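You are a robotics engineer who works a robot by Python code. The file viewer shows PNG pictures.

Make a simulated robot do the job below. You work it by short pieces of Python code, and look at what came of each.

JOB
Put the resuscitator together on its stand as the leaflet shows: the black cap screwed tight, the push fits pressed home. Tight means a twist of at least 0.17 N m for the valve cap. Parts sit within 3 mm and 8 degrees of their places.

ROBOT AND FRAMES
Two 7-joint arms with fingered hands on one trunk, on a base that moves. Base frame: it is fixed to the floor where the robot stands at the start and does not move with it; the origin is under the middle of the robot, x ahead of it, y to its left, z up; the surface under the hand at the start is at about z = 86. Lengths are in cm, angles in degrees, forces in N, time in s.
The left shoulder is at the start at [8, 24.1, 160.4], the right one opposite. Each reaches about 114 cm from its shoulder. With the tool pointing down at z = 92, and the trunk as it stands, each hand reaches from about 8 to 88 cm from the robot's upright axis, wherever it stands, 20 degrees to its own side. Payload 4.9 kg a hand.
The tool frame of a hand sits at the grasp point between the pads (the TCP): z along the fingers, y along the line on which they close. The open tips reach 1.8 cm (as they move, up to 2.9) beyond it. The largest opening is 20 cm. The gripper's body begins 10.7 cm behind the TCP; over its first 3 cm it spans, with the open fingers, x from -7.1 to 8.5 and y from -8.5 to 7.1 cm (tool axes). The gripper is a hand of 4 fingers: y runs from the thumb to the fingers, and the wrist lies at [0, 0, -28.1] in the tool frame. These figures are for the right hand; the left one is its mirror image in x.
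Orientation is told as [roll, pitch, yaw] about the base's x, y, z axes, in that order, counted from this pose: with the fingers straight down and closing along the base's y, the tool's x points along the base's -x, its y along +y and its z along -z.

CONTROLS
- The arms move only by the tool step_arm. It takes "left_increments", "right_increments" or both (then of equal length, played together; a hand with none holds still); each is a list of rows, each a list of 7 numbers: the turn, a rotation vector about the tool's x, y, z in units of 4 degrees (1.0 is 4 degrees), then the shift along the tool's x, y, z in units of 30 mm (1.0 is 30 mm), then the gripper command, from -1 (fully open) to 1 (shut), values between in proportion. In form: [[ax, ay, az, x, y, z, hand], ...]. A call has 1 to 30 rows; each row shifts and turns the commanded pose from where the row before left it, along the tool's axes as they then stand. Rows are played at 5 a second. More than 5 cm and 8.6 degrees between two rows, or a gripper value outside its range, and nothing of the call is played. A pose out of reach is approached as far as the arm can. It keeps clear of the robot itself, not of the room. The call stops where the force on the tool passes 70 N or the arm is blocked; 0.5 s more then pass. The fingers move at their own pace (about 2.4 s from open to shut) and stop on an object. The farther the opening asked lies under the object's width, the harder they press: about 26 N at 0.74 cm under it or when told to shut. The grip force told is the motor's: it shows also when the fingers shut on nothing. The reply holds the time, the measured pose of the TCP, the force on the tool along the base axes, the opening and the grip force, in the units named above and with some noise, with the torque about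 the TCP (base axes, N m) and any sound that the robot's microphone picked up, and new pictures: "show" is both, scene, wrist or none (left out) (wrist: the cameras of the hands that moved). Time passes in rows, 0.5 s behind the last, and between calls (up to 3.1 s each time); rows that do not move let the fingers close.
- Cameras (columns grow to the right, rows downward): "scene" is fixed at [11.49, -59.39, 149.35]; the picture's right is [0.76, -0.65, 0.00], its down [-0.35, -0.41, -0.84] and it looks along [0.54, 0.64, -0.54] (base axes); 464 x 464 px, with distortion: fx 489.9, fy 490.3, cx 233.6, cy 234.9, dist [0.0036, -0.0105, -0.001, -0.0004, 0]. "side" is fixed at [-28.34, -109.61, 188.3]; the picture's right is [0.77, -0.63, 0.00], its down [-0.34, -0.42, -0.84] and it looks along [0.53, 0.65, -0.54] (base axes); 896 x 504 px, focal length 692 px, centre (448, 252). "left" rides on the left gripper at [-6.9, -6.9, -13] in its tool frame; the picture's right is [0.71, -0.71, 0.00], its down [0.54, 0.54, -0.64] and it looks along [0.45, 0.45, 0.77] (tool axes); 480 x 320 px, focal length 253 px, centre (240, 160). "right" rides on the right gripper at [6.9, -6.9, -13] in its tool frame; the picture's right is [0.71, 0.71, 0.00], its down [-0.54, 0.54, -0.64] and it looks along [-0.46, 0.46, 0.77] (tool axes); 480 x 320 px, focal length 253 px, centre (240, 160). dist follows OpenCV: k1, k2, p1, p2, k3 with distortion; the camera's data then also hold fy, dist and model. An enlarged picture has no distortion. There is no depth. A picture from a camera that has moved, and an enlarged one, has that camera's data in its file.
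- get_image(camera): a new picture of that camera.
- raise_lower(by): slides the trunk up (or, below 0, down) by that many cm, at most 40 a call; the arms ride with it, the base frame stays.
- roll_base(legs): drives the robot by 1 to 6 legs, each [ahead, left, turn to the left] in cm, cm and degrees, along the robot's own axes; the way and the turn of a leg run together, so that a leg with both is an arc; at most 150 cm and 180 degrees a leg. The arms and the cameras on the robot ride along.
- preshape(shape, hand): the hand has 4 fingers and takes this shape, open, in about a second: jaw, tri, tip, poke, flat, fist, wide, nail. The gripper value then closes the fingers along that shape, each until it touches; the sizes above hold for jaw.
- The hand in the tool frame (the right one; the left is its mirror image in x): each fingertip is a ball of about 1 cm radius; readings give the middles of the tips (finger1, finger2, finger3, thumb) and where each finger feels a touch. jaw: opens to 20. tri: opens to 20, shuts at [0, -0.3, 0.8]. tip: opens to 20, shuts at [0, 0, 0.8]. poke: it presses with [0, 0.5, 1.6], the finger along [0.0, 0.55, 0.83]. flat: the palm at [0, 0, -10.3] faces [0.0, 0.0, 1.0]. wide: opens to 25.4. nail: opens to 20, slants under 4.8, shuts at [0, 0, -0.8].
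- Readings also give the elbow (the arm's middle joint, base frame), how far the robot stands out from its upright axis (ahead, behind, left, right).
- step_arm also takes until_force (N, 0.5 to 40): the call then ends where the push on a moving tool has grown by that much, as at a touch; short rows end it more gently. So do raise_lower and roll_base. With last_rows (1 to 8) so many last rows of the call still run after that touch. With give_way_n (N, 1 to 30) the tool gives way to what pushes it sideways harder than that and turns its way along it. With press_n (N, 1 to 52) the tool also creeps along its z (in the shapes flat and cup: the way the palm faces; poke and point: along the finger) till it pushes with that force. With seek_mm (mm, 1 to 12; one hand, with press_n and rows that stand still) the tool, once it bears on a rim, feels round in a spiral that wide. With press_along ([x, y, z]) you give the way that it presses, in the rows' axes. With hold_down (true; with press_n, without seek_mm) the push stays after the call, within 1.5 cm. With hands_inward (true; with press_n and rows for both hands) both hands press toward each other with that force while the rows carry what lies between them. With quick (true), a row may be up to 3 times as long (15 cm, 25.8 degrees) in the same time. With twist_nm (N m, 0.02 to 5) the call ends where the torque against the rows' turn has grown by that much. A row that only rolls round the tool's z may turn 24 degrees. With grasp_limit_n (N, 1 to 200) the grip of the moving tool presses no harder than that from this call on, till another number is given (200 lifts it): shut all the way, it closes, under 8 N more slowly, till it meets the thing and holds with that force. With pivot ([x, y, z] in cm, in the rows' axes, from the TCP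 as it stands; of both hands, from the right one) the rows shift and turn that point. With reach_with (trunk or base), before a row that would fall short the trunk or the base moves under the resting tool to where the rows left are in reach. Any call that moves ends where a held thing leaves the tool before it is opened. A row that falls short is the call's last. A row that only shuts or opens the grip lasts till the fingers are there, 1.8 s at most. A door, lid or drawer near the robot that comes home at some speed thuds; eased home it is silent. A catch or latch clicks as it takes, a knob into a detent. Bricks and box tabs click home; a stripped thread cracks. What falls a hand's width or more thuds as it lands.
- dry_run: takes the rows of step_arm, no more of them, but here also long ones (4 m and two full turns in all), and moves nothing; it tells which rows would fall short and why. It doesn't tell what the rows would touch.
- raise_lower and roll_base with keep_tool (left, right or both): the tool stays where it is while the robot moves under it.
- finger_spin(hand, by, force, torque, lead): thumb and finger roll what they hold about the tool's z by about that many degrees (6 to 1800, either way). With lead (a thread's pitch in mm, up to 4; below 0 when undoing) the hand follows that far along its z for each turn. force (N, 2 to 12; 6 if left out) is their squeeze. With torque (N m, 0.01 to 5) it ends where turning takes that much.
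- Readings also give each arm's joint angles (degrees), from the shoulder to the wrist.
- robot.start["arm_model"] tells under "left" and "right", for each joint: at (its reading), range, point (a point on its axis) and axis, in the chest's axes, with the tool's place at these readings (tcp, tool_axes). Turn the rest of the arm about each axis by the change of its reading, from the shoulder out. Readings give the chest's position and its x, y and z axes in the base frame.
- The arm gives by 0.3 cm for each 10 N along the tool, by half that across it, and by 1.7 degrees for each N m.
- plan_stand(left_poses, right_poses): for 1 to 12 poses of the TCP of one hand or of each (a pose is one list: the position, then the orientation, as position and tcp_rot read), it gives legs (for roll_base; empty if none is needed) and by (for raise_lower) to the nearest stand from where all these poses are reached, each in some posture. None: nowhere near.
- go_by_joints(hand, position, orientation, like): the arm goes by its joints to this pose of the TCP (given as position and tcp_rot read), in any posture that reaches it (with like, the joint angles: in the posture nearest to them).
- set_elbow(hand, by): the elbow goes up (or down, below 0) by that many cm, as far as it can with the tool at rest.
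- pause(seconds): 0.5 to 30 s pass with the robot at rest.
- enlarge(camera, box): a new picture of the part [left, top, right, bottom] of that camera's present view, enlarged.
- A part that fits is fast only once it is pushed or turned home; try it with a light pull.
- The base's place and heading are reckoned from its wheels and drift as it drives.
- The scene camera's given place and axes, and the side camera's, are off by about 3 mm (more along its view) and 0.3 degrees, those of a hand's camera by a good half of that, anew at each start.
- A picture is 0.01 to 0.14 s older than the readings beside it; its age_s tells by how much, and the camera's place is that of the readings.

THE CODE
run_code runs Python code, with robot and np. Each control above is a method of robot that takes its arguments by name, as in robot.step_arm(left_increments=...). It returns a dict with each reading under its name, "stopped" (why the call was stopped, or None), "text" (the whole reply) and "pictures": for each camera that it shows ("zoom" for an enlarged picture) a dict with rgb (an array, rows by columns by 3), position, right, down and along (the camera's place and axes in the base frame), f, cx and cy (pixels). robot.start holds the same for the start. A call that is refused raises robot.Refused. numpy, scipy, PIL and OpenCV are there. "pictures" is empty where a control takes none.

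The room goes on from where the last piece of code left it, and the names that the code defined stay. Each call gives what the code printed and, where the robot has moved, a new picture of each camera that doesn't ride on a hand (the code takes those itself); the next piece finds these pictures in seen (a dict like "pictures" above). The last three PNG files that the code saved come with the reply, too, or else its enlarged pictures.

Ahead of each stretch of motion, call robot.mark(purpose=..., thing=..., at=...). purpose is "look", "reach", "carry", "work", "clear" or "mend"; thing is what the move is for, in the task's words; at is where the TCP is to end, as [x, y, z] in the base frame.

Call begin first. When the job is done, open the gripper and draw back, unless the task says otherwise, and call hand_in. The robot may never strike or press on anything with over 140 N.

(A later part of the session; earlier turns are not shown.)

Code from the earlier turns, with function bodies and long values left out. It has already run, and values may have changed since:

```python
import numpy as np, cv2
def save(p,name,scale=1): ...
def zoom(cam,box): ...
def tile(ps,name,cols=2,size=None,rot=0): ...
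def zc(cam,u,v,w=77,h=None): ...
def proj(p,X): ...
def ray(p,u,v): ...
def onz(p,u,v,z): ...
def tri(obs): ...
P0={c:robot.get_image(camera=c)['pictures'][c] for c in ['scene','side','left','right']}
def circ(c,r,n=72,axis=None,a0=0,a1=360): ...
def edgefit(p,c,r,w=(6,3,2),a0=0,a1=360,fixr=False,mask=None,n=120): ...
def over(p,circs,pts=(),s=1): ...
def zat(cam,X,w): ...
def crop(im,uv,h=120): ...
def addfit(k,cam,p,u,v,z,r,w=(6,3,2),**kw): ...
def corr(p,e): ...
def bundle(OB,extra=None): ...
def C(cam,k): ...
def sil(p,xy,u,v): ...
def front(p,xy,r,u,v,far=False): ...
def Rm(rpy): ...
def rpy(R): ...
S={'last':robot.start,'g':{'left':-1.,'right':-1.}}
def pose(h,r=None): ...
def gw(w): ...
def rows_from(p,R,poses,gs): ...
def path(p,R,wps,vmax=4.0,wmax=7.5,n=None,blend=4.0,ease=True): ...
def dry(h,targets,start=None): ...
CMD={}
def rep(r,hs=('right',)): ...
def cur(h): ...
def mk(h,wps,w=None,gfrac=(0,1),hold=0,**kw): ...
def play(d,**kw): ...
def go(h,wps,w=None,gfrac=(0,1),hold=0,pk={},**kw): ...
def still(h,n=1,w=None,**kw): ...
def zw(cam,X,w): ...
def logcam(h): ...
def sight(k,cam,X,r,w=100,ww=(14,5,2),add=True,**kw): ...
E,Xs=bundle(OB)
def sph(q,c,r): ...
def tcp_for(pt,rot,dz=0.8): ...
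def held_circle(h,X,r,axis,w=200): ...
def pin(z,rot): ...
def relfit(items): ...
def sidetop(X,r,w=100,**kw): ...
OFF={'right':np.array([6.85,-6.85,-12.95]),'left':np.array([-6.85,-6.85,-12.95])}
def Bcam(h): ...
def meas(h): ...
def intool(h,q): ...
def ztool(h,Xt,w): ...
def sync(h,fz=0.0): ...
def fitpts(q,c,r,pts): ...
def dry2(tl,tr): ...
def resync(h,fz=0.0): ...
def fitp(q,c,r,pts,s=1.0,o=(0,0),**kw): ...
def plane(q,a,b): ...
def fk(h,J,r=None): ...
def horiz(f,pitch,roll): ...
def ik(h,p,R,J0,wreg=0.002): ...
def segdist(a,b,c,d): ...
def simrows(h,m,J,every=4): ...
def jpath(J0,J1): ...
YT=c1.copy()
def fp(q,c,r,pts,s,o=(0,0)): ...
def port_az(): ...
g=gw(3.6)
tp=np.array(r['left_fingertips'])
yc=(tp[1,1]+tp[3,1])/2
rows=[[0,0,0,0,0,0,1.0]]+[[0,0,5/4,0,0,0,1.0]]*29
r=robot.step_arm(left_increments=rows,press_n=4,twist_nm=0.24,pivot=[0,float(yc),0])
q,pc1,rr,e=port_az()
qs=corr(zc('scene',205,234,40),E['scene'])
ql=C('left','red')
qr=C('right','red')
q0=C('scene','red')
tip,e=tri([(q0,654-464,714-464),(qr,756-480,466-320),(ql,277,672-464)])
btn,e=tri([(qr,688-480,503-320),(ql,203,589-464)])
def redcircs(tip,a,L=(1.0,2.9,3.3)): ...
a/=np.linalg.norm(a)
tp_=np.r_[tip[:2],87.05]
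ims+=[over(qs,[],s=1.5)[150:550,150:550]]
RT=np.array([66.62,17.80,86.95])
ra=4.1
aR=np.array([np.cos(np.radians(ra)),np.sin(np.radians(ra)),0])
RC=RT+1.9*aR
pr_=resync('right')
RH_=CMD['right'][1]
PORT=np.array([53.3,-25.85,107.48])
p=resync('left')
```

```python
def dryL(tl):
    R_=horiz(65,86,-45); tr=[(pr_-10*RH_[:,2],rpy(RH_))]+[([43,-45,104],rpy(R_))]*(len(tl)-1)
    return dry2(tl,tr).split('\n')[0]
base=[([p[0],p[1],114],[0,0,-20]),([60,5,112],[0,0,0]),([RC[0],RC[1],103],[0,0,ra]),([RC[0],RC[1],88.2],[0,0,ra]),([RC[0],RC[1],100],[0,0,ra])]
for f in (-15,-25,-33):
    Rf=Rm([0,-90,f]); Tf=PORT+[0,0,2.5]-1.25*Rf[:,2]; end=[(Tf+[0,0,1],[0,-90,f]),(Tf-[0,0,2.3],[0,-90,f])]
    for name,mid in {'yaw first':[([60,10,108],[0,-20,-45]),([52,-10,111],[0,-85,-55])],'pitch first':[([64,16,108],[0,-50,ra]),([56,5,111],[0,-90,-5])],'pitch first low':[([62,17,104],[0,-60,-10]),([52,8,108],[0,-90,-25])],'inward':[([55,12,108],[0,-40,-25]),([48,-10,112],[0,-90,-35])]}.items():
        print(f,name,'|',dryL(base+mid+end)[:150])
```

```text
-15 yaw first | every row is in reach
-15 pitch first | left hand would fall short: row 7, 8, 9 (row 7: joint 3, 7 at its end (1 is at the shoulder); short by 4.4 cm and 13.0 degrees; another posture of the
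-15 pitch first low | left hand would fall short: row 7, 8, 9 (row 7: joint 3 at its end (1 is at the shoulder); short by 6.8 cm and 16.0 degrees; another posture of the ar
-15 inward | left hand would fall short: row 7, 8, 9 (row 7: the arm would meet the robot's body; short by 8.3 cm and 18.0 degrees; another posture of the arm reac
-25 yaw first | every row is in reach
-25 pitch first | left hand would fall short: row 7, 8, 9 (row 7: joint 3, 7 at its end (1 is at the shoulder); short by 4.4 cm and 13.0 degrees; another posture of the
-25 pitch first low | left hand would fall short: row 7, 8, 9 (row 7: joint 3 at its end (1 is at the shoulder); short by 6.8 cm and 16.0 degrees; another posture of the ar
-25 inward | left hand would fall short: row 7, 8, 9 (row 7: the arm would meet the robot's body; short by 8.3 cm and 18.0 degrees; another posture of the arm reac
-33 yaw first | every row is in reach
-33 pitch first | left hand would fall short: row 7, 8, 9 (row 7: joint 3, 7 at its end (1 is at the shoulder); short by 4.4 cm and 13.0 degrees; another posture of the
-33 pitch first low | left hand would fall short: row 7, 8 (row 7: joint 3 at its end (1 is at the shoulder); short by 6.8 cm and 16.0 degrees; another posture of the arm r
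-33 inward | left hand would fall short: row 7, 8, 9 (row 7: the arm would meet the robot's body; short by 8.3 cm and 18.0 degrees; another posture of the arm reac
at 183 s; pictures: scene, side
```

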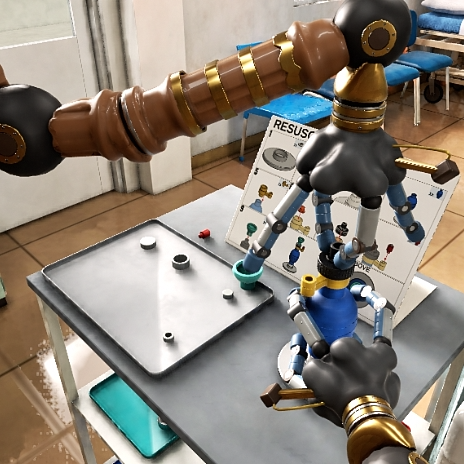

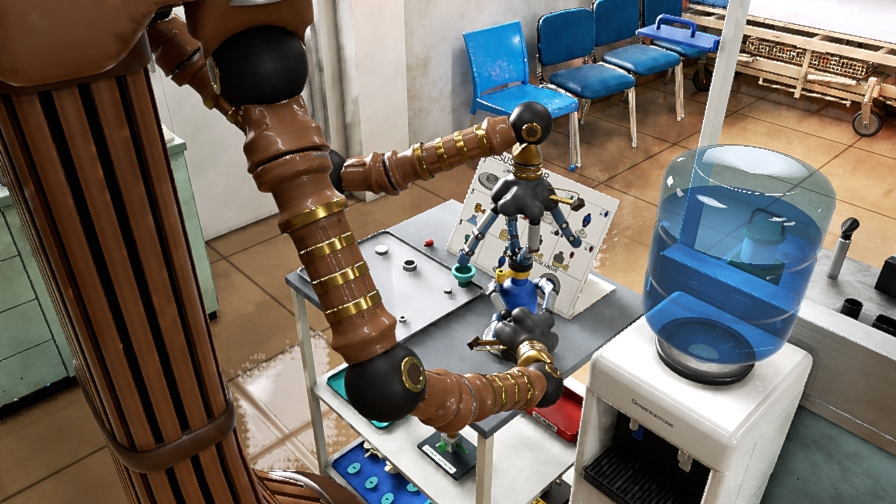

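```python
robot.mark(purpose='clear',thing='black valve cap',at=[58.3,-26.3,114.5])
p=resync('left'); R=CMD['left'][1]; pr_=resync('right'); RH_=CMD['right'][1]
gl=gw(3.8); gr=gw(12.5)
ml=([[0,0,0,0,0,-0.2/3,gl],[0,0,0,0,0,-0.2/3,gl],[0,0,0,0,0,0,gl],[0,0,0,0,0,0,gl]],(p-0.4*R[:,2],R),gl)
mr=([[0]*6+[1.0]]*2+[[0]*6+[gr]]*2,(pr_,RH_),gr)
r=play({'left':ml,'right':mr})
tile([zw('scene',[58.5,-26,100],200)],'b.png',1)
robot.mark(purpose='reach',thing='red relief valve',at=[float(RC[0]),float(RC[1]),88.2])
p=cur('left')[0]; rot=[0,0,ra]
ml=mk('left',[([p[0],p[1],114.5],[0,0,-22]),([60,3,113],[0,0,0]),([RC[0],RC[1],103],rot),([RC[0],RC[1],91.2],rot)],w=2.7,gfrac=(0.3,0.7),blend=2.5)
RP=horiz(65,86,-45)
mr=mk('right',[(pr_-10*RH_[:,2],RH_),(np.array([43,-45,104.]),RP)],blend=2,vmax=2.2)
n=max(len(ml[0]),len(mr[0])); pad=lambda m:m[0]+[[0]*6+[m[2]]]*(n-len(m[0]))
txt=robot.dry_run(left_increments=pad(ml),right_increments=pad(mr))['text']; print(n,txt)
if txt.startswith('every') and min(np.linalg.norm(np.array(r['right_fingertips'])[:,:2],axis=1))>6.3:
    r=play({'left':ml,'right':mr}); p=sync('left'); sync('right')
    q=zw('left',RC,110)
    RL=(0.95,2.65,3.0)
    def redcircs(tip,a): return [(tip,0.48,a),(tip+RL[0]*a,0.87,a),(tip+RL[1]*a,0.87,a),(tip+RL[2]*a,0.4,a)]
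    tile([over(q,redcircs(RT,aR),s=1.6),over(corr(robot.get_image(camera='right')['pictures']['right'],E['right']),[],[PORT],s=1.6)],'a.png',2)
```

```text
t 185.1 stopped: None
left [58.29, -26.18, 111.09] [0.7, 0.1, -24.1] F [0.4, 0.3, 0.3] T [0.0, -0.05, -0.04] w 3.81 gf 0.1
  tips [[-13.68, 0.03, -0.63], [-0.01, 2.95, 0.82], [14.58, 0.03, -1.31], [0.03, -2.86, 0.72]] J [-49.8, 38.7, 7.5, 74.5, -5.7, -112.9, 107.7]
right [58.15, -26.26, 97.1] [81.2, 45.2, -41.4] F [-0.4, -0.7, -0.3] T [-0.02, 0.04, 0.02] w 12.47 gf 0.0
  tips [[7.29, 0.04, 0.89], [0.01, 7.33, 0.8], [-7.2, 0.0, 0.79], [-0.05, -7.21, 0.84]] J [98.5, 39.4, -121.2, 76.9, 147.4, -49.9, -78.7]
  | left_mean force: [0.1, 0.14, -0.21]
  | right_mean force: [0.11, -0.13, 0.24]
  | left joints allow a turn about the tool's z of: [310.0, -90.0]
  | right joints allow a turn about the tool's z of: [260.0, -100.0]
19 every row is in reach
left fingertips at the last pose, as now bent (base frame): [[82.9, 18.5, 91.4], [69.0, 20.6, 89.9], [54.6, 16.8, 92.0], [69.3, 14.8, 90.0]]
right fingertips at the last pose, as now bent (base frame): [[38.9, -41.8, 109.0], [48.2, -46.1, 109.1], [47.9, -46.8, 98.9], [38.7, -42.6, 98.8]]
t 189.5 stopped: None
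left [69.02, 17.65, 90.78] [-0.4, -0.2, 3.5] F [0.1, -0.8, 0.0] T [0.02, -0.03, -0.01] w 2.82 gf 0.0
  tips [[-14.66, -0.04, -1.34], [-0.01, 2.29, 0.83], [14.33, 0.0, -1.09], [0.09, -2.4, 0.74]] J [-50.4, 46.0, 88.9, 75.2, -46.1, -80.5, 65.3]
right [43.09, -45.04, 104.09] [84.1, 44.6, -29.0] F [0.1, 0.3, -0.6] T [0.01, 0.01, 0.0] w 12.47 gf 0.0
  tips [[7.29, 0.04, 0.89], [0.01, 7.33, 0.8], [-7.2, 0.0, 0.79], [-0.05, -7.21, 0.84]] J [107.5, 55.3, -122.4, 72.9, 152.2, -78.6, -81.4]
  | left joints allow a turn about the tool's z of: [260.0, -120.0]
  | right joints allow a turn about the tool's z of: [260.0, -90.0]
at 190 s; pictures: scene, side, b.png, a.png
```

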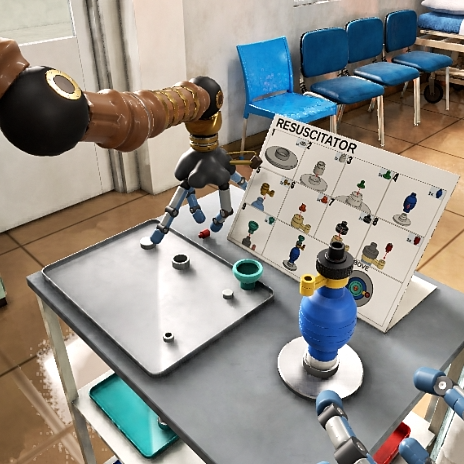

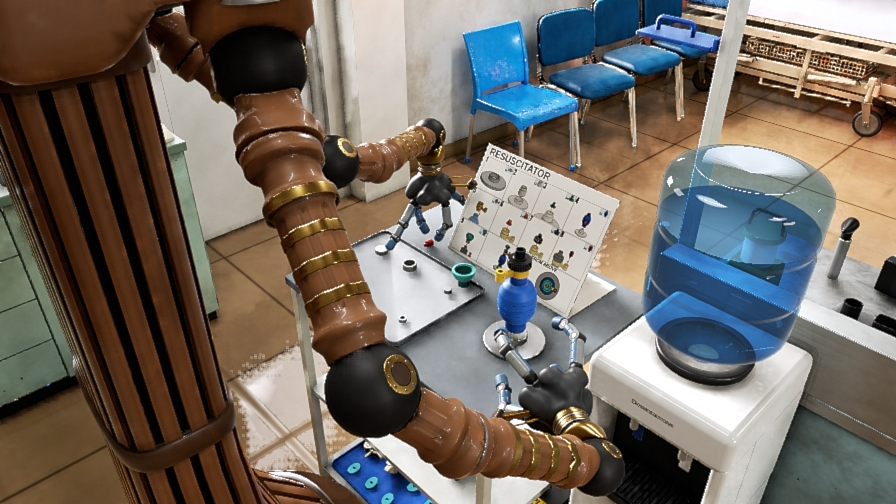

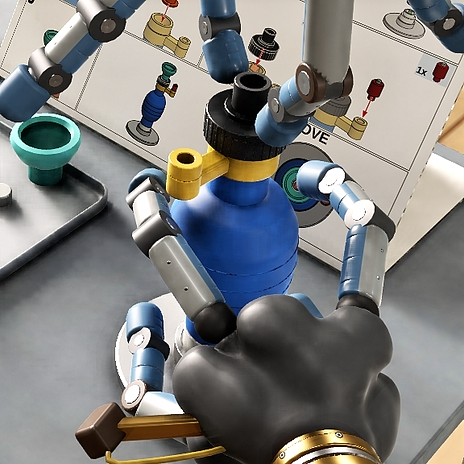

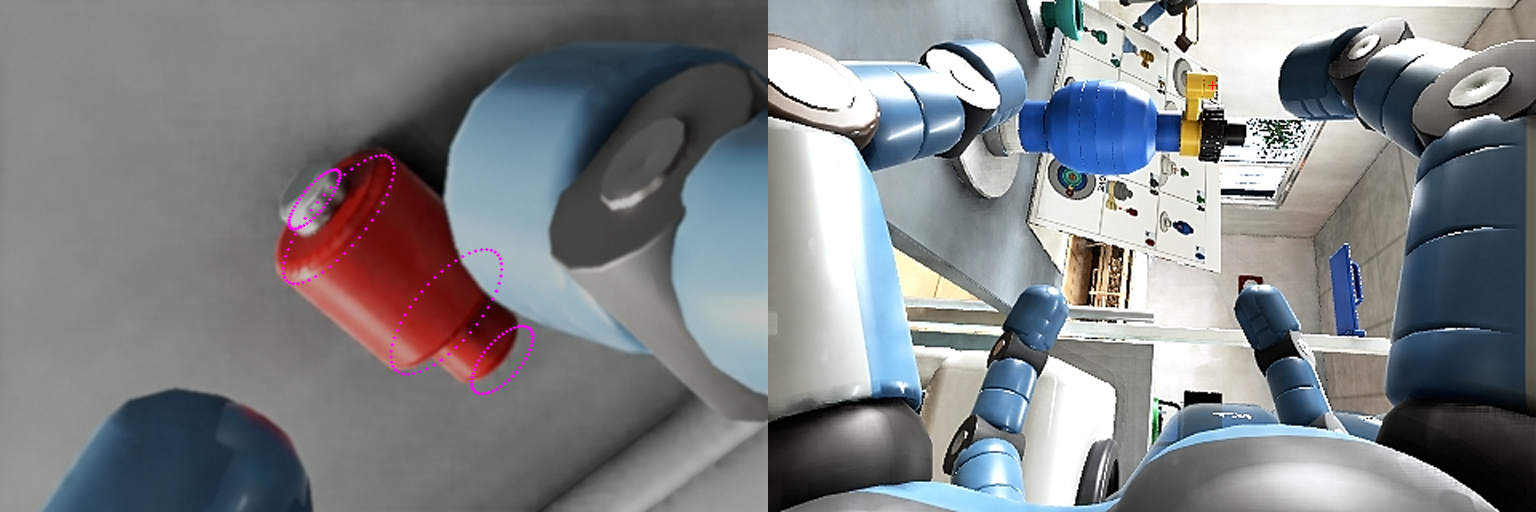

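```python
now=robot.get_image(camera='scene')['pictures']['scene']
A_=np.asarray(P0['scene']['rgb']); B_=np.asarray(now['rgb'])
tile([cv2.resize(A_[100:260,200:330],None,fx=4,fy=4,interpolation=cv2.INTER_CUBIC),cv2.resize(B_[100:260,200:330],None,fx=4,fy=4,interpolation=cv2.INTER_CUBIC)],'a.png',2)
ga=cv2.cvtColor(A_.astype(np.uint8),cv2.COLOR_RGB2GRAY); gb=cv2.cvtColor(B_.astype(np.uint8),cv2.COLOR_RGB2GRAY)
for nm,(u,v) in {'title':(290,128),'panel9':(248,232),'panel1':(279,158),'above':(375,300),'corner':(386,325)}.items():
    T_=ga[v-9:v+10,u-9:u+10]; res=cv2.matchTemplate(gb[v-20:v+21,u-20:u+21],T_,cv2.TM_CCOEFF_NORMED); _,mx,_,loc=cv2.minMaxLoc(res); print(nm,loc[0]-11,loc[1]-11,round(mx,2))
tile([zc('scene',240,175,110),zc('side',460,195,170)['rgb'][:,150:750],zc('right',255,30,110)],'b.png',3)
print(r['left_elbow'],meas('left')[0])
```

```text
title 2 -1 0.85
panel9 1 -2 0.93
panel1 3 -1 0.85
above -1 -2 0.94
corner -2 -1 0.94
Traceback (most recent call last):
  File "code91", line 8, in <module>
    tile([zc('scene',240,175,110),zc('side',460,195,170)['rgb'][:,150:750],zc('right',255,30,110)],'b.png',3)
                                                                           ~~^^^^^^^^^^^^^^^^^^^^
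  File "code3", line 7, in zc
    return zoom(cam,[round(u-w/2),round(v-h/2),round(u-w/2)+round(w),round(v-h/2)+round(h)])
  File "code2", line 3, in zoom
    return robot.enlarge(camera=cam,box=[int(b) for b in box])['pictures']['zoom']
           ~~~~~~~~~~~~~^^^^^^^^^^^^^^^^^^^^^^^^^^^^^^^^^^^^^^
Refused: -7 is not a number from 0 to 320
at 190 s; pictures: a.png
```

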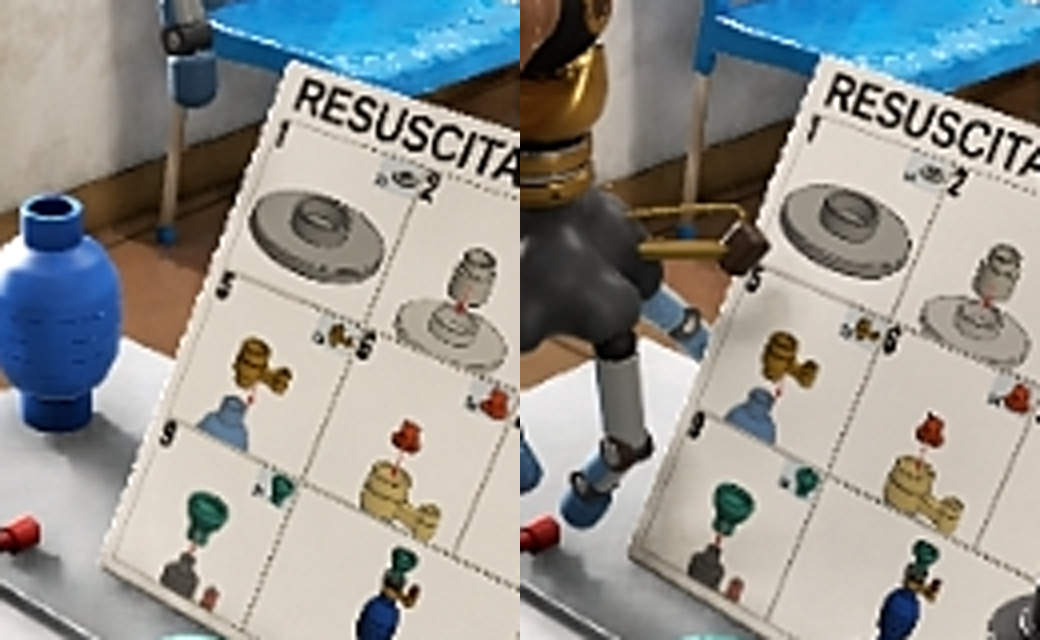

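```python
def fitaxis(q,tip,a,marks):
    """marks: (distance along the axis, pixel of that circle's centre); returns the shifted tip at the same height"""
    return np.mean([onz(q,u,v,tip[2])-d*a for d,(u,v) in marks],0)
q=zw('left',RC,110); pc,Rc=meas('left')
tipN=fitaxis(q,RT,aR,[(2.65,(331/1.6,213/1.6)),(0.0,(492/1.6,352/1.6))]); print(tipN-RT)
tile([over(q,redcircs(tipN,aR),s=2)],'a.png',1)
p=resync('left'); RCn=tipN+1.9*aR; tg=np.r_[p[:2]+(RCn-pc)[:2],88.9]; print(p,pc,tg)
r=go('left',[(tg+[0,0,0.8],rot),(tg,rot)],pk=dict(vmax=0.9,blend=0.3))
p=sync('left'); q=zw('left',RCn,110); pc,Rc=meas('left'); print(p,pc,Rc.T@(RCn-pc))
tile([over(q,redcircs(tipN,aR),s=1.6),zc('scene',205,230,50)],'b.png',2)
```

```text
[0.13079791 0.00972535 0.        ]
[69.07909837 17.69275634 90.74956974] [69.13819674 17.73551269 90.71913947] [68.58683702 17.90281415 88.9       ]
t 191.0 stopped: None
left [68.72, 17.98, 88.92] [0.0, 0.2, 3.9] F [-0.1, -1.0, -0.6] T [0.04, -0.02, 0.0] w 2.82 gf 0.0
  tips [[-14.65, -0.02, -1.41], [-0.01, 2.29, 0.83], [13.83, -0.01, -0.71], [0.09, -2.4, 0.74]] J [-49.9, 45.0, 89.0, 73.2, -46.0, -79.0, 66.6]
  | left joints allow a turn about the tool's z of: [260.0, -120.0]
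[68.74631784 17.92649748 88.98889284] [68.77263568 17.87299496 89.05778567] [0.11663795 0.08037793 2.10808339]
at 191 s; pictures: scene, side, a.png, b.png
```

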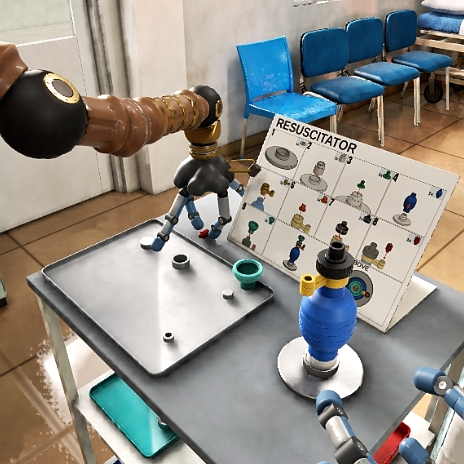

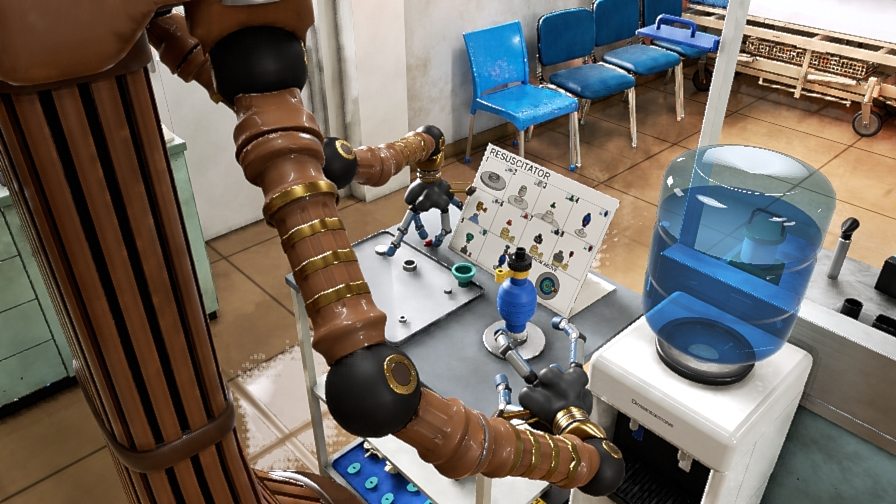

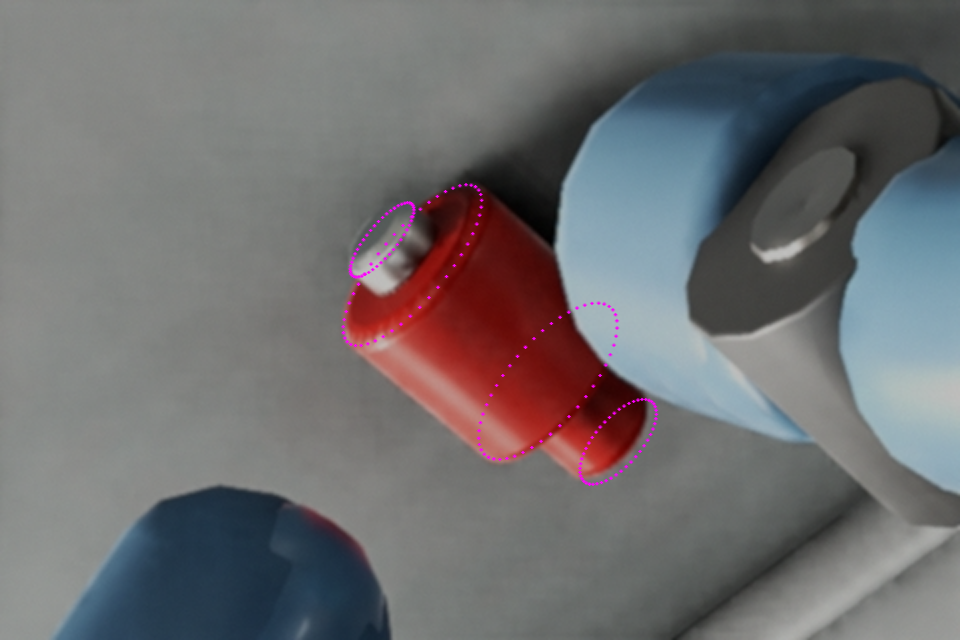

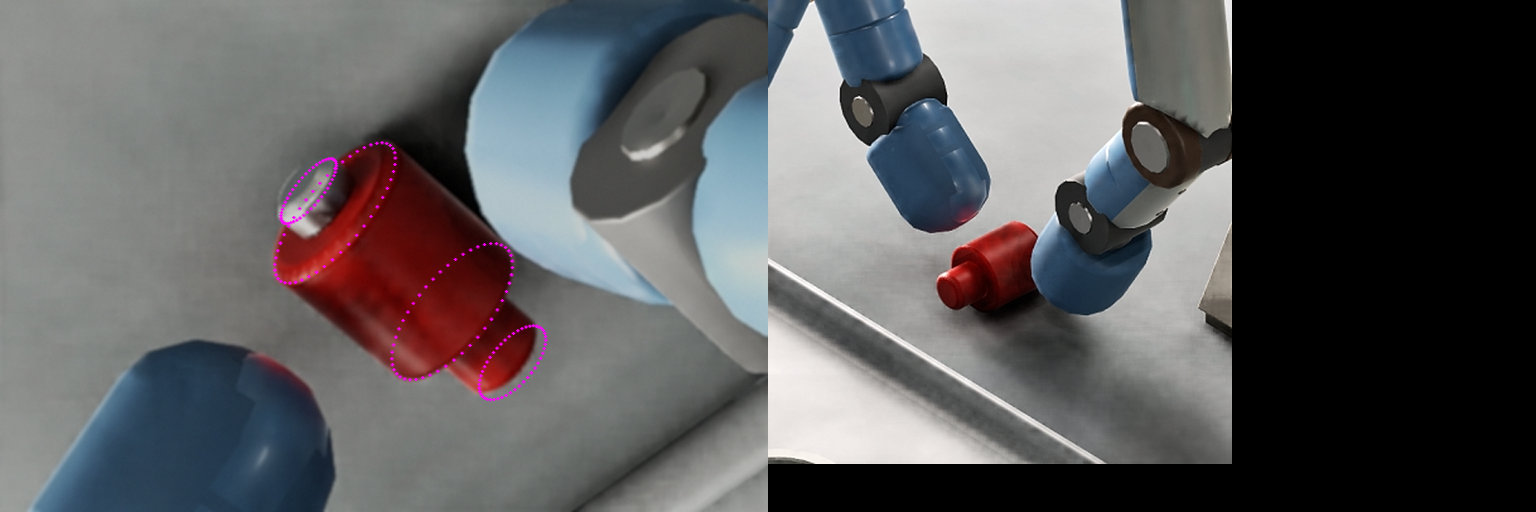

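```python
p,R=CMD['left']
r=go('left',[(p+R@[0.1,0.05,0]+[0,0,-0.3],R),(p+R@[0.1,0.05,0]+[0,0,-1.2],R)],w=2.3,gfrac=(0,0.3),pk=dict(vmax=0.2,ease=False,blend=0.01),until_force=2.5)
p=resync('left'); print(p)
r=still('left',3,w=0,grasp_limit_n=6)
t=ztool('left',[0.3,0,1.2],110)
tile([over(t,redcircs(np.array([1.9,0.05,1.25]),np.array([-1.,0,0])),s=1.6),zc('scene',205,230,50)],'b.png',2)
```

```text
t 192.8 stopped: stopped in row 6 (left hand): the force on the tool changed by as much as was asked; the commanded pose now lies on the row's line, as far along as the tool got
left [68.48, 18.0, 88.43] [0.0, 0.2, 3.9] F [0.1, 0.5, 0.8] T [0.04, 0.0, -0.04] w 2.23 gf 5.2
  tips [[-13.17, -0.05, -0.16], [-0.01, 1.4, 0.49], [13.16, -0.04, -0.08], [0.05, -1.76, 0.58]] J [-49.7, 44.6, 89.1, 72.5, -45.7, -78.4, 66.8]
  | left_touch: [-, [0.01, 0.59, 0.89], -, -]
  | left joints allow a turn about the tool's z of: [260.0, -120.0]
  | stopped in row 6 (left hand): the force on the tool changed by as much as was asked; the commanded pose now lies on the row's line, as far along as the tool got
[68.50702691 18.02142517 88.38735971]
t 193.5 stopped: None
left [68.47, 17.97, 88.45] [0.0, 0.2, 3.9] F [1.0, 1.2, 2.1] T [0.03, 0.01, 0.01] w 2.16 gf 4.8
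  tips [[-12.42, 0.02, 0.08], [0.04, 1.28, 0.43], [13.35, -0.04, -0.33], [0.01, -1.58, 0.69]] J [-49.8, 44.7, 89.1, 72.5, -45.7, -78.4, 66.8]
  | left_mean force: [0.08, 0.82, 1.85]
  | left_touch: [-, [0.03, 0.61, 0.87], -, -]
  | right_mean force: [-0.07, -0.07, -0.09]
  | left joints allow a turn about the tool's z of: [260.0, -120.0]
at 194 s; pictures: scene, side, b.png
```

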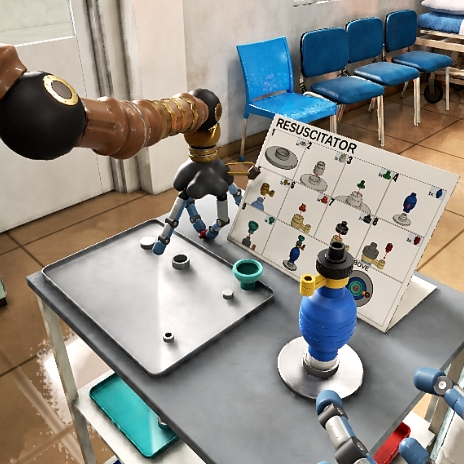

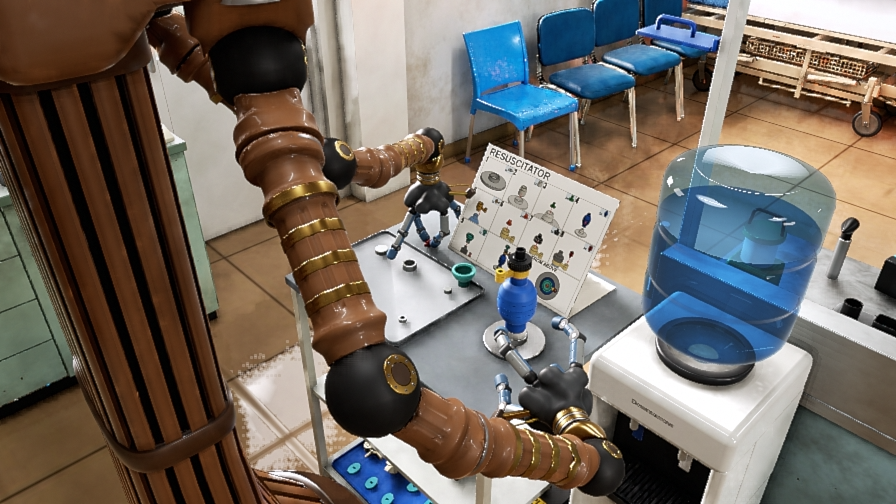

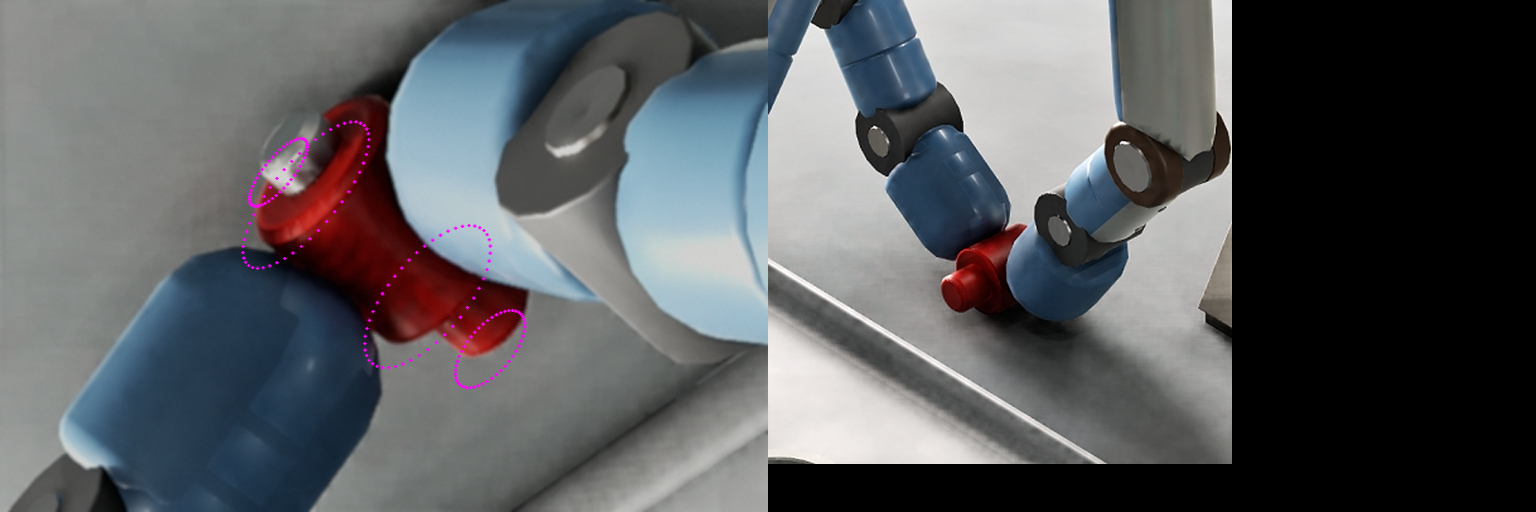

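```python
print(S['g'], CMD)
print(S['last']['text'])
q=robot.get_image(camera='left')
from PIL import Image
Image.fromarray(q['pictures']['left']['rgb']).resize((960,640),Image.LANCZOS).save('l.png')
```

```text
{'left': 1.0, 'right': -0.25} {'right': (array([ 43.07311834, -45.17691228, 103.99388319]), array([[-0.62001062,  0.66170214,  0.42158878],
       [ 0.34354012, -0.25413236,  0.90410007],
       [ 0.7053843 ,  0.7053843 , -0.06975647]])), 'left': (array([68.50702691, 18.02142517, 88.38735971]), array([[-9.97678172e-01, -6.79099626e-02, -5.14806638e-03],
       [-6.79084102e-02,  9.97691446e-01, -4.75942394e-04],
       [ 5.16850302e-03, -1.25240334e-04, -9.99986635e-01]]))}
time: 193.5
left_position: [68.47, 17.97, 88.45]
left_tcp_rot: [0.0, 0.2, 3.9]
left_force: [1.0, 1.2, 2.1]
left_mean force: [0.08, 0.82, 1.85]
left_wrist_torque: [0.03, 0.01, 0.01]
left_gripper_width: 2.16
left_grasp_force: 4.8
left_shape: tip
left_fingertips: [[-12.42, 0.02, 0.08], [0.04, 1.28, 0.43], [13.35, -0.04, -0.33], [0.01, -1.58, 0.69]]
left_touch: [-, [0.03, 0.61, 0.87], -, -]
left_joint angles: [-49.8, 44.7, 89.1, 72.5, -45.7, -78.4, 66.8]
left_elbow: [31.57, 2.79, 127.84]
right_position: [43.1, -45.03, 104.09]
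right_tcp_rot: [84.1, 44.6, -29.0]
right_force: [0.5, 0.5, -0.2]
right_mean force: [-0.07, -0.07, -0.09]
right_wrist_torque: [-0.02, -0.02, -0.01]
right_gripper_width: 12.47
right_grasp_force: 0.1
right_shape: jaw
right_fingertips: [[7.29, 0.04, 0.89], [0.01, 7.33, 0.8], [-7.2, 0.0, 0.79], [-0.05, -7.21, 0.84]]
right_joint angles: [107.5, 55.3, -122.4, 72.9, 152.2, -78.6, -81.4]
right_elbow: [0.75, -59.06, 132.29]
left joints allow a turn about the tool's z of: [260.0, -120.0]
trunk travel left (down, up): [-61.4, 22.6]
robot x, y, heading: [-0.02, -0.23, 0.1]
stands out: [82.3, 30.0, 34.7, 76.2]
chest position: [0.33, -0.45, 159.48]
chest axes: [[1.0, 0.0, -0.0028], [0.0, 1.0, 0.0026], [0.0028, -0.0026, 1.0]]
at 194 s; pictures: l.png
```

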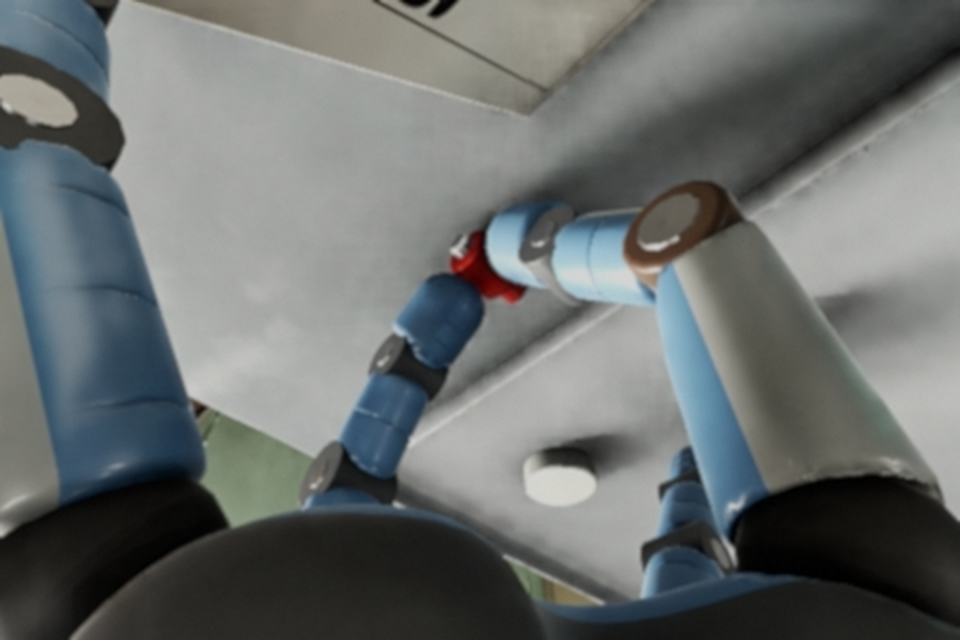

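```python
p,R=meas('left'); print(p,rpy(R))
q=ztool('left',[0.3,0,1.5],60)
print(q.keys())
a=np.array([np.cos(np.radians(ra)),np.sin(np.radians(ra)),0])
print(tipN,aR,RL)
q2=zw('left',np.array(tipN)+1.6*a,60)
im=over(q2,redcircs(np.array(tipN),a))
q3=zw('side',np.array(tipN)+1.6*a,60)
q4=zw('scene',np.array(tipN)+1.6*a,60)
tile([im,q2['rgb'],q3['rgb'],q4['rgb']],'a.png',2)
```

```text
[68.5170805  18.01463726 88.36387407] [-0.00642225  0.28838514  3.88225575]
dict_keys(['position', 'right', 'down', 'along', 'f', 'cx', 'cy', 'age_s', 'rgb'])
[66.75079791 17.80972535 86.95      ] [0.99744078 0.07149744 0.        ] (0.95, 2.65, 3.0)
at 194 s; pictures: a.png
```

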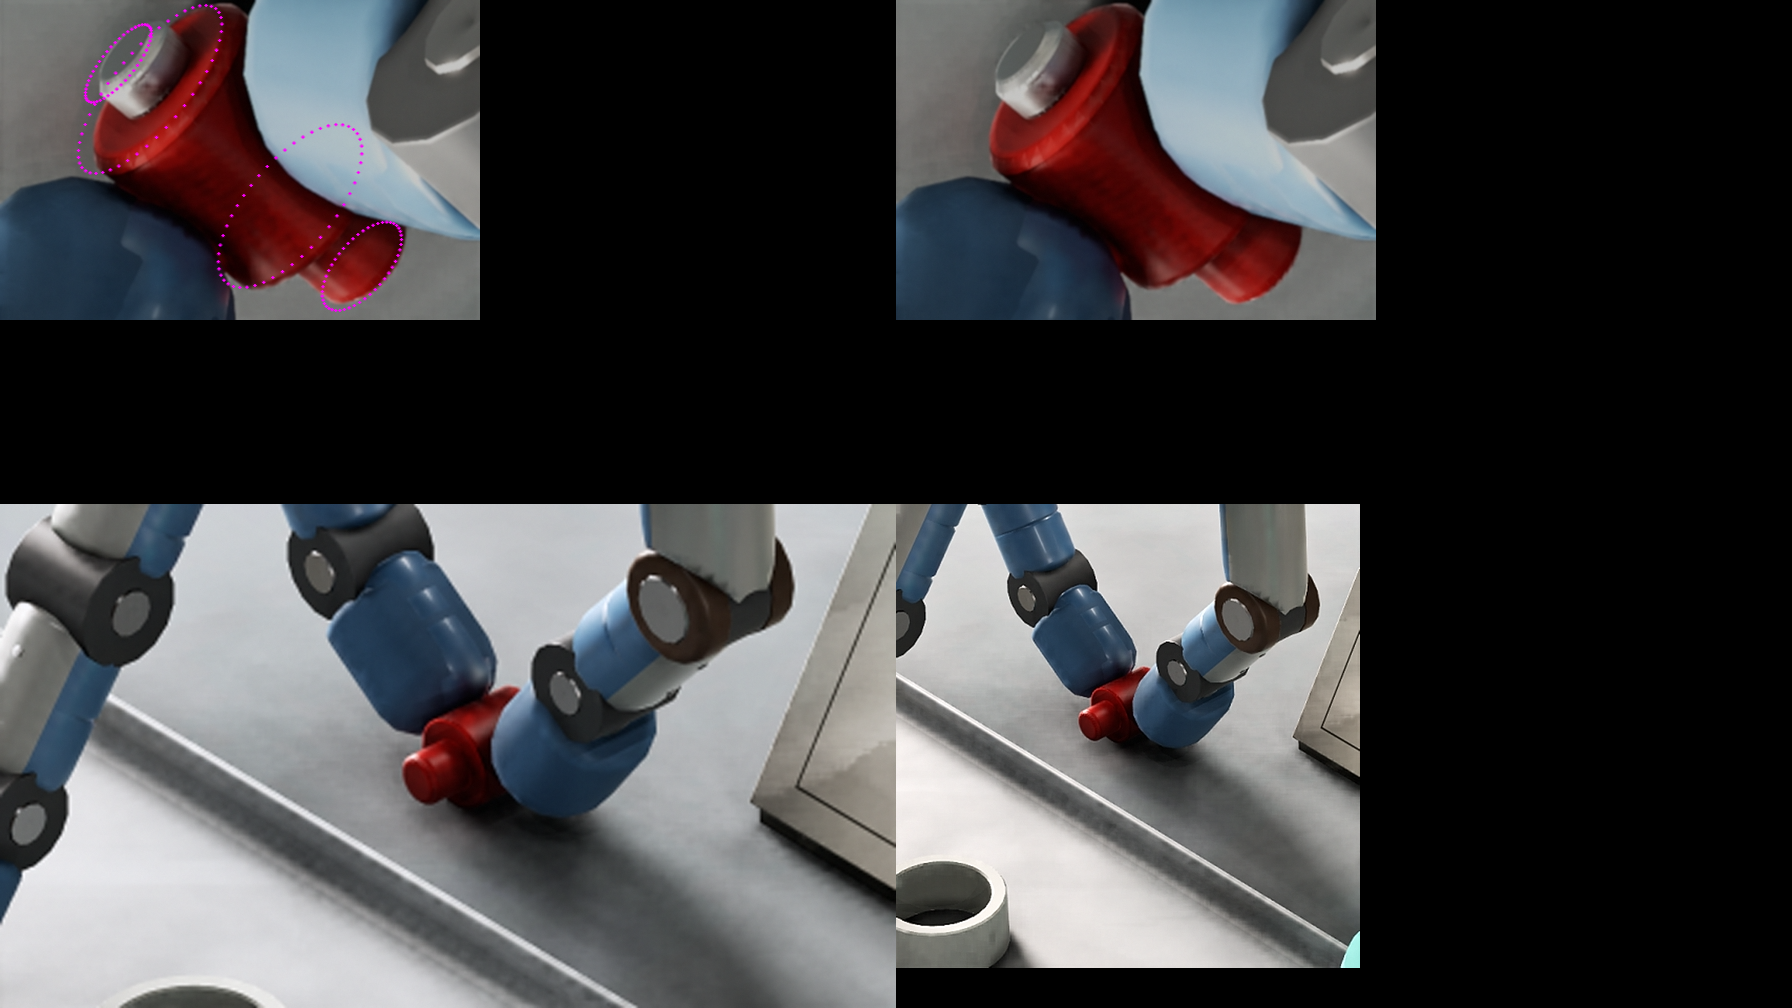

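```python
q=zw('side',[68,14,90],230); q2=zw('scene',[66,14,90],200)
p,R=cur('left')
P=[p+np.array([0,0,3.2])+R@np.array(t) for t in ([14.5,0,0.8],[-14.5,0,0.8],[0,11,0.8],[0,-11,0.8])]
print(np.round(P,1))
tile([over(q,[],P),over(q2,[],P)],'a.png',2)
```

```text
[[54.  17.  90.9]
 [83.  19.  90.7]
 [67.8 29.  90.8]
 [69.2  7.  90.8]]
at 194 s; pictures: a.png
```

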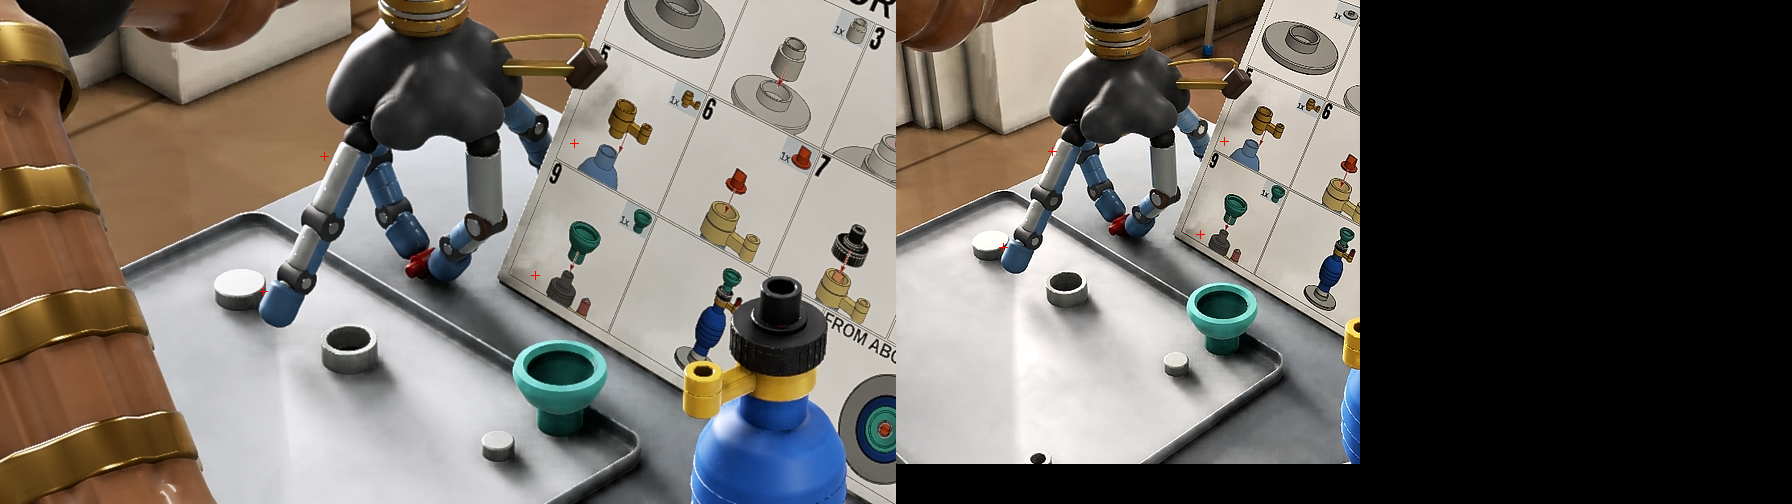

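```python
p,R=cur('left')
robot.mark(purpose='mend',thing='red relief valve',at=[68.5,17.9,91.5])
rot=[0,0,4.1]
m=mk('left',[([68.5,17.9,91.5],rot)],vmax=1.5)
g=gw(3.8)
rows=[[0]*6+[g]]+[r[:6]+[g] for r in m[0]]
r=play({'left':(rows,m[1],g)})
r=robot.preshape(shape='nail',hand='left'); rep(r,('left',)); S['g']['left']=-1
r=still('left',2,w=2.9)
r=S['last']; print(r['left_gripper_width'])
q=zw('side',[68.5,17.9,89.5],70); q2=zw('scene',[68.5,17.9,89.5],60)
tile([q,q2],'a.png',2)
```

```text
t 196.4 stopped: None
left [68.55, 17.74, 91.46] [-0.1, 0.1, 4.3] F [-0.1, 0.1, 0.1] T [-0.02, 0.0, -0.02] w 3.76 gf 0.1
  tips [[-14.51, -0.02, -1.18], [0.05, 2.93, 0.84], [14.57, 0.04, -1.33], [-0.02, -2.81, 0.8]] J [-51.4, 45.7, 88.7, 76.8, -46.1, -81.8, 66.1]
  | left joints allow a turn about the tool's z of: [260.0, -120.0]
t 197.3 stopped: None
left [68.55, 17.75, 91.47] [-0.1, 0.1, 4.3] F [0.0, -0.1, -0.2] T [0.03, -0.01, 0.02] w 18.7 gf 0.2
  tips [[-14.63, 0.03, -1.25], [-0.07, 10.8, 0.91], [14.57, 0.04, -1.33], [-0.09, -10.78, 0.95]] J [-51.4, 45.7, 88.7, 76.8, -46.1, -81.8, 66.1]
t 201.3 stopped: None
left [68.56, 17.75, 91.47] [-0.1, 0.1, 4.3] F [-0.1, -0.3, 0.2] T [0.0, 0.0, -0.01] w 2.89 gf 0.1
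  tips [[-14.55, -0.02, -1.3], [0.03, 2.42, -0.77], [14.32, -0.02, -1.04], [-0.02, -2.42, -0.81]] J [-51.4, 45.7, 88.7, 76.8, -46.1, -81.8, 66.1]
  | left_mean force: [0.06, 0.09, 0.05]
  | right_mean force: [-0.03, 0.13, 0.09]
  | left joints allow a turn about the tool's z of: [260.0, -120.0]
2.89
at 201 s; pictures: scene, side, a.png
```

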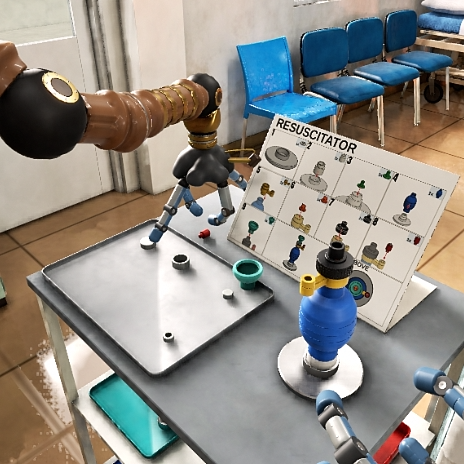

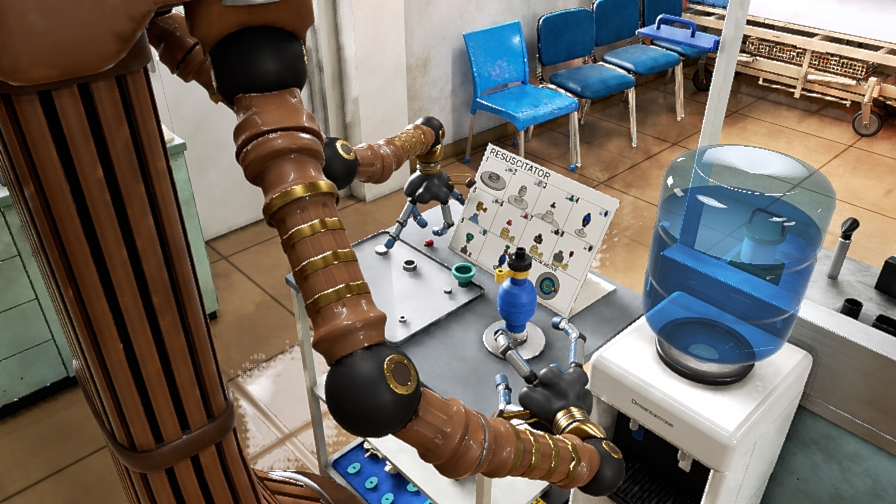

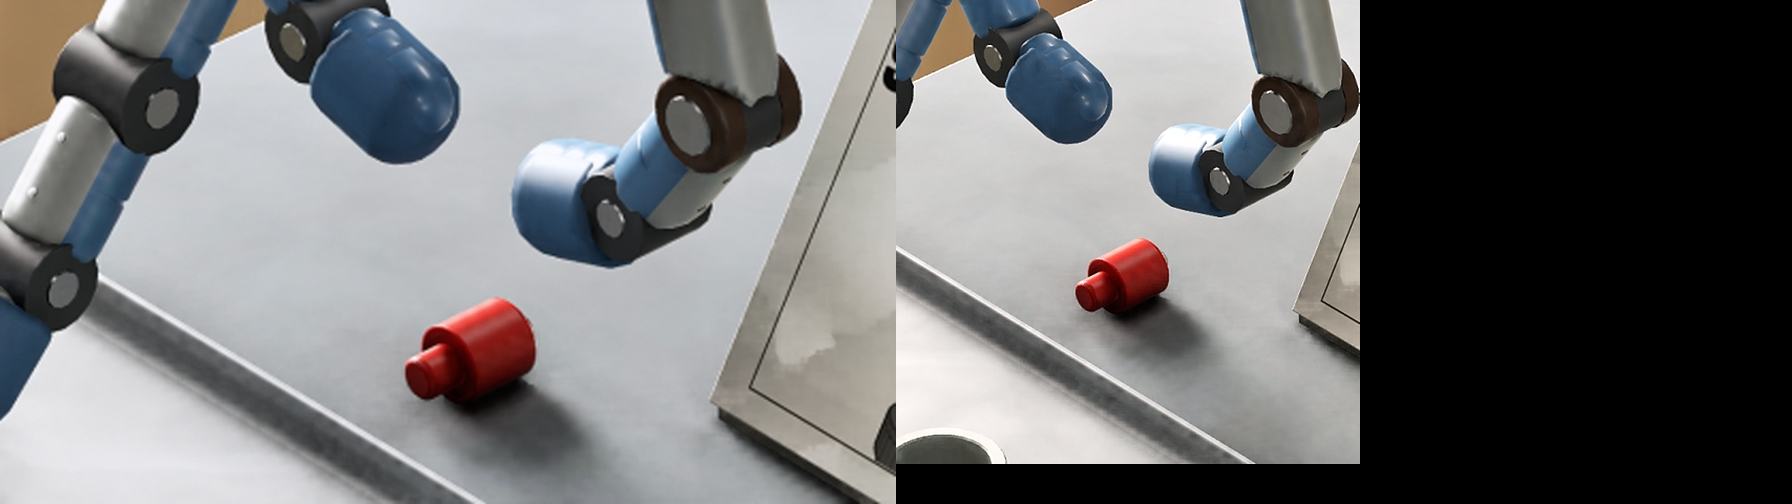

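```python
p,R=meas('left'); print(p,rpy(R))
a=np.array([np.cos(np.radians(ra)),np.sin(np.radians(ra)),0])
X=np.array(tipN)+1.6*a
q2=zw('left',X,55); q3=zw('side',X,34); q4=zw('scene',X,30)
ql=robot.get_image(camera='left')['pictures']['left']
tile([over(q2,redcircs(np.array(tipN),a)),ql['rgb'],over(q3,redcircs(np.array(tipN),a)),over(q4,redcircs(np.array(tipN),a))],'a.png',2)
Image.fromarray(over(q2,redcircs(np.array(tipN),a),s=2)).save('b.png')
```

```text
[68.52089919 17.89499199 91.45165699] [0.08137536 0.26578536 4.42337147]
at 201 s; pictures: a.png, b.png
```

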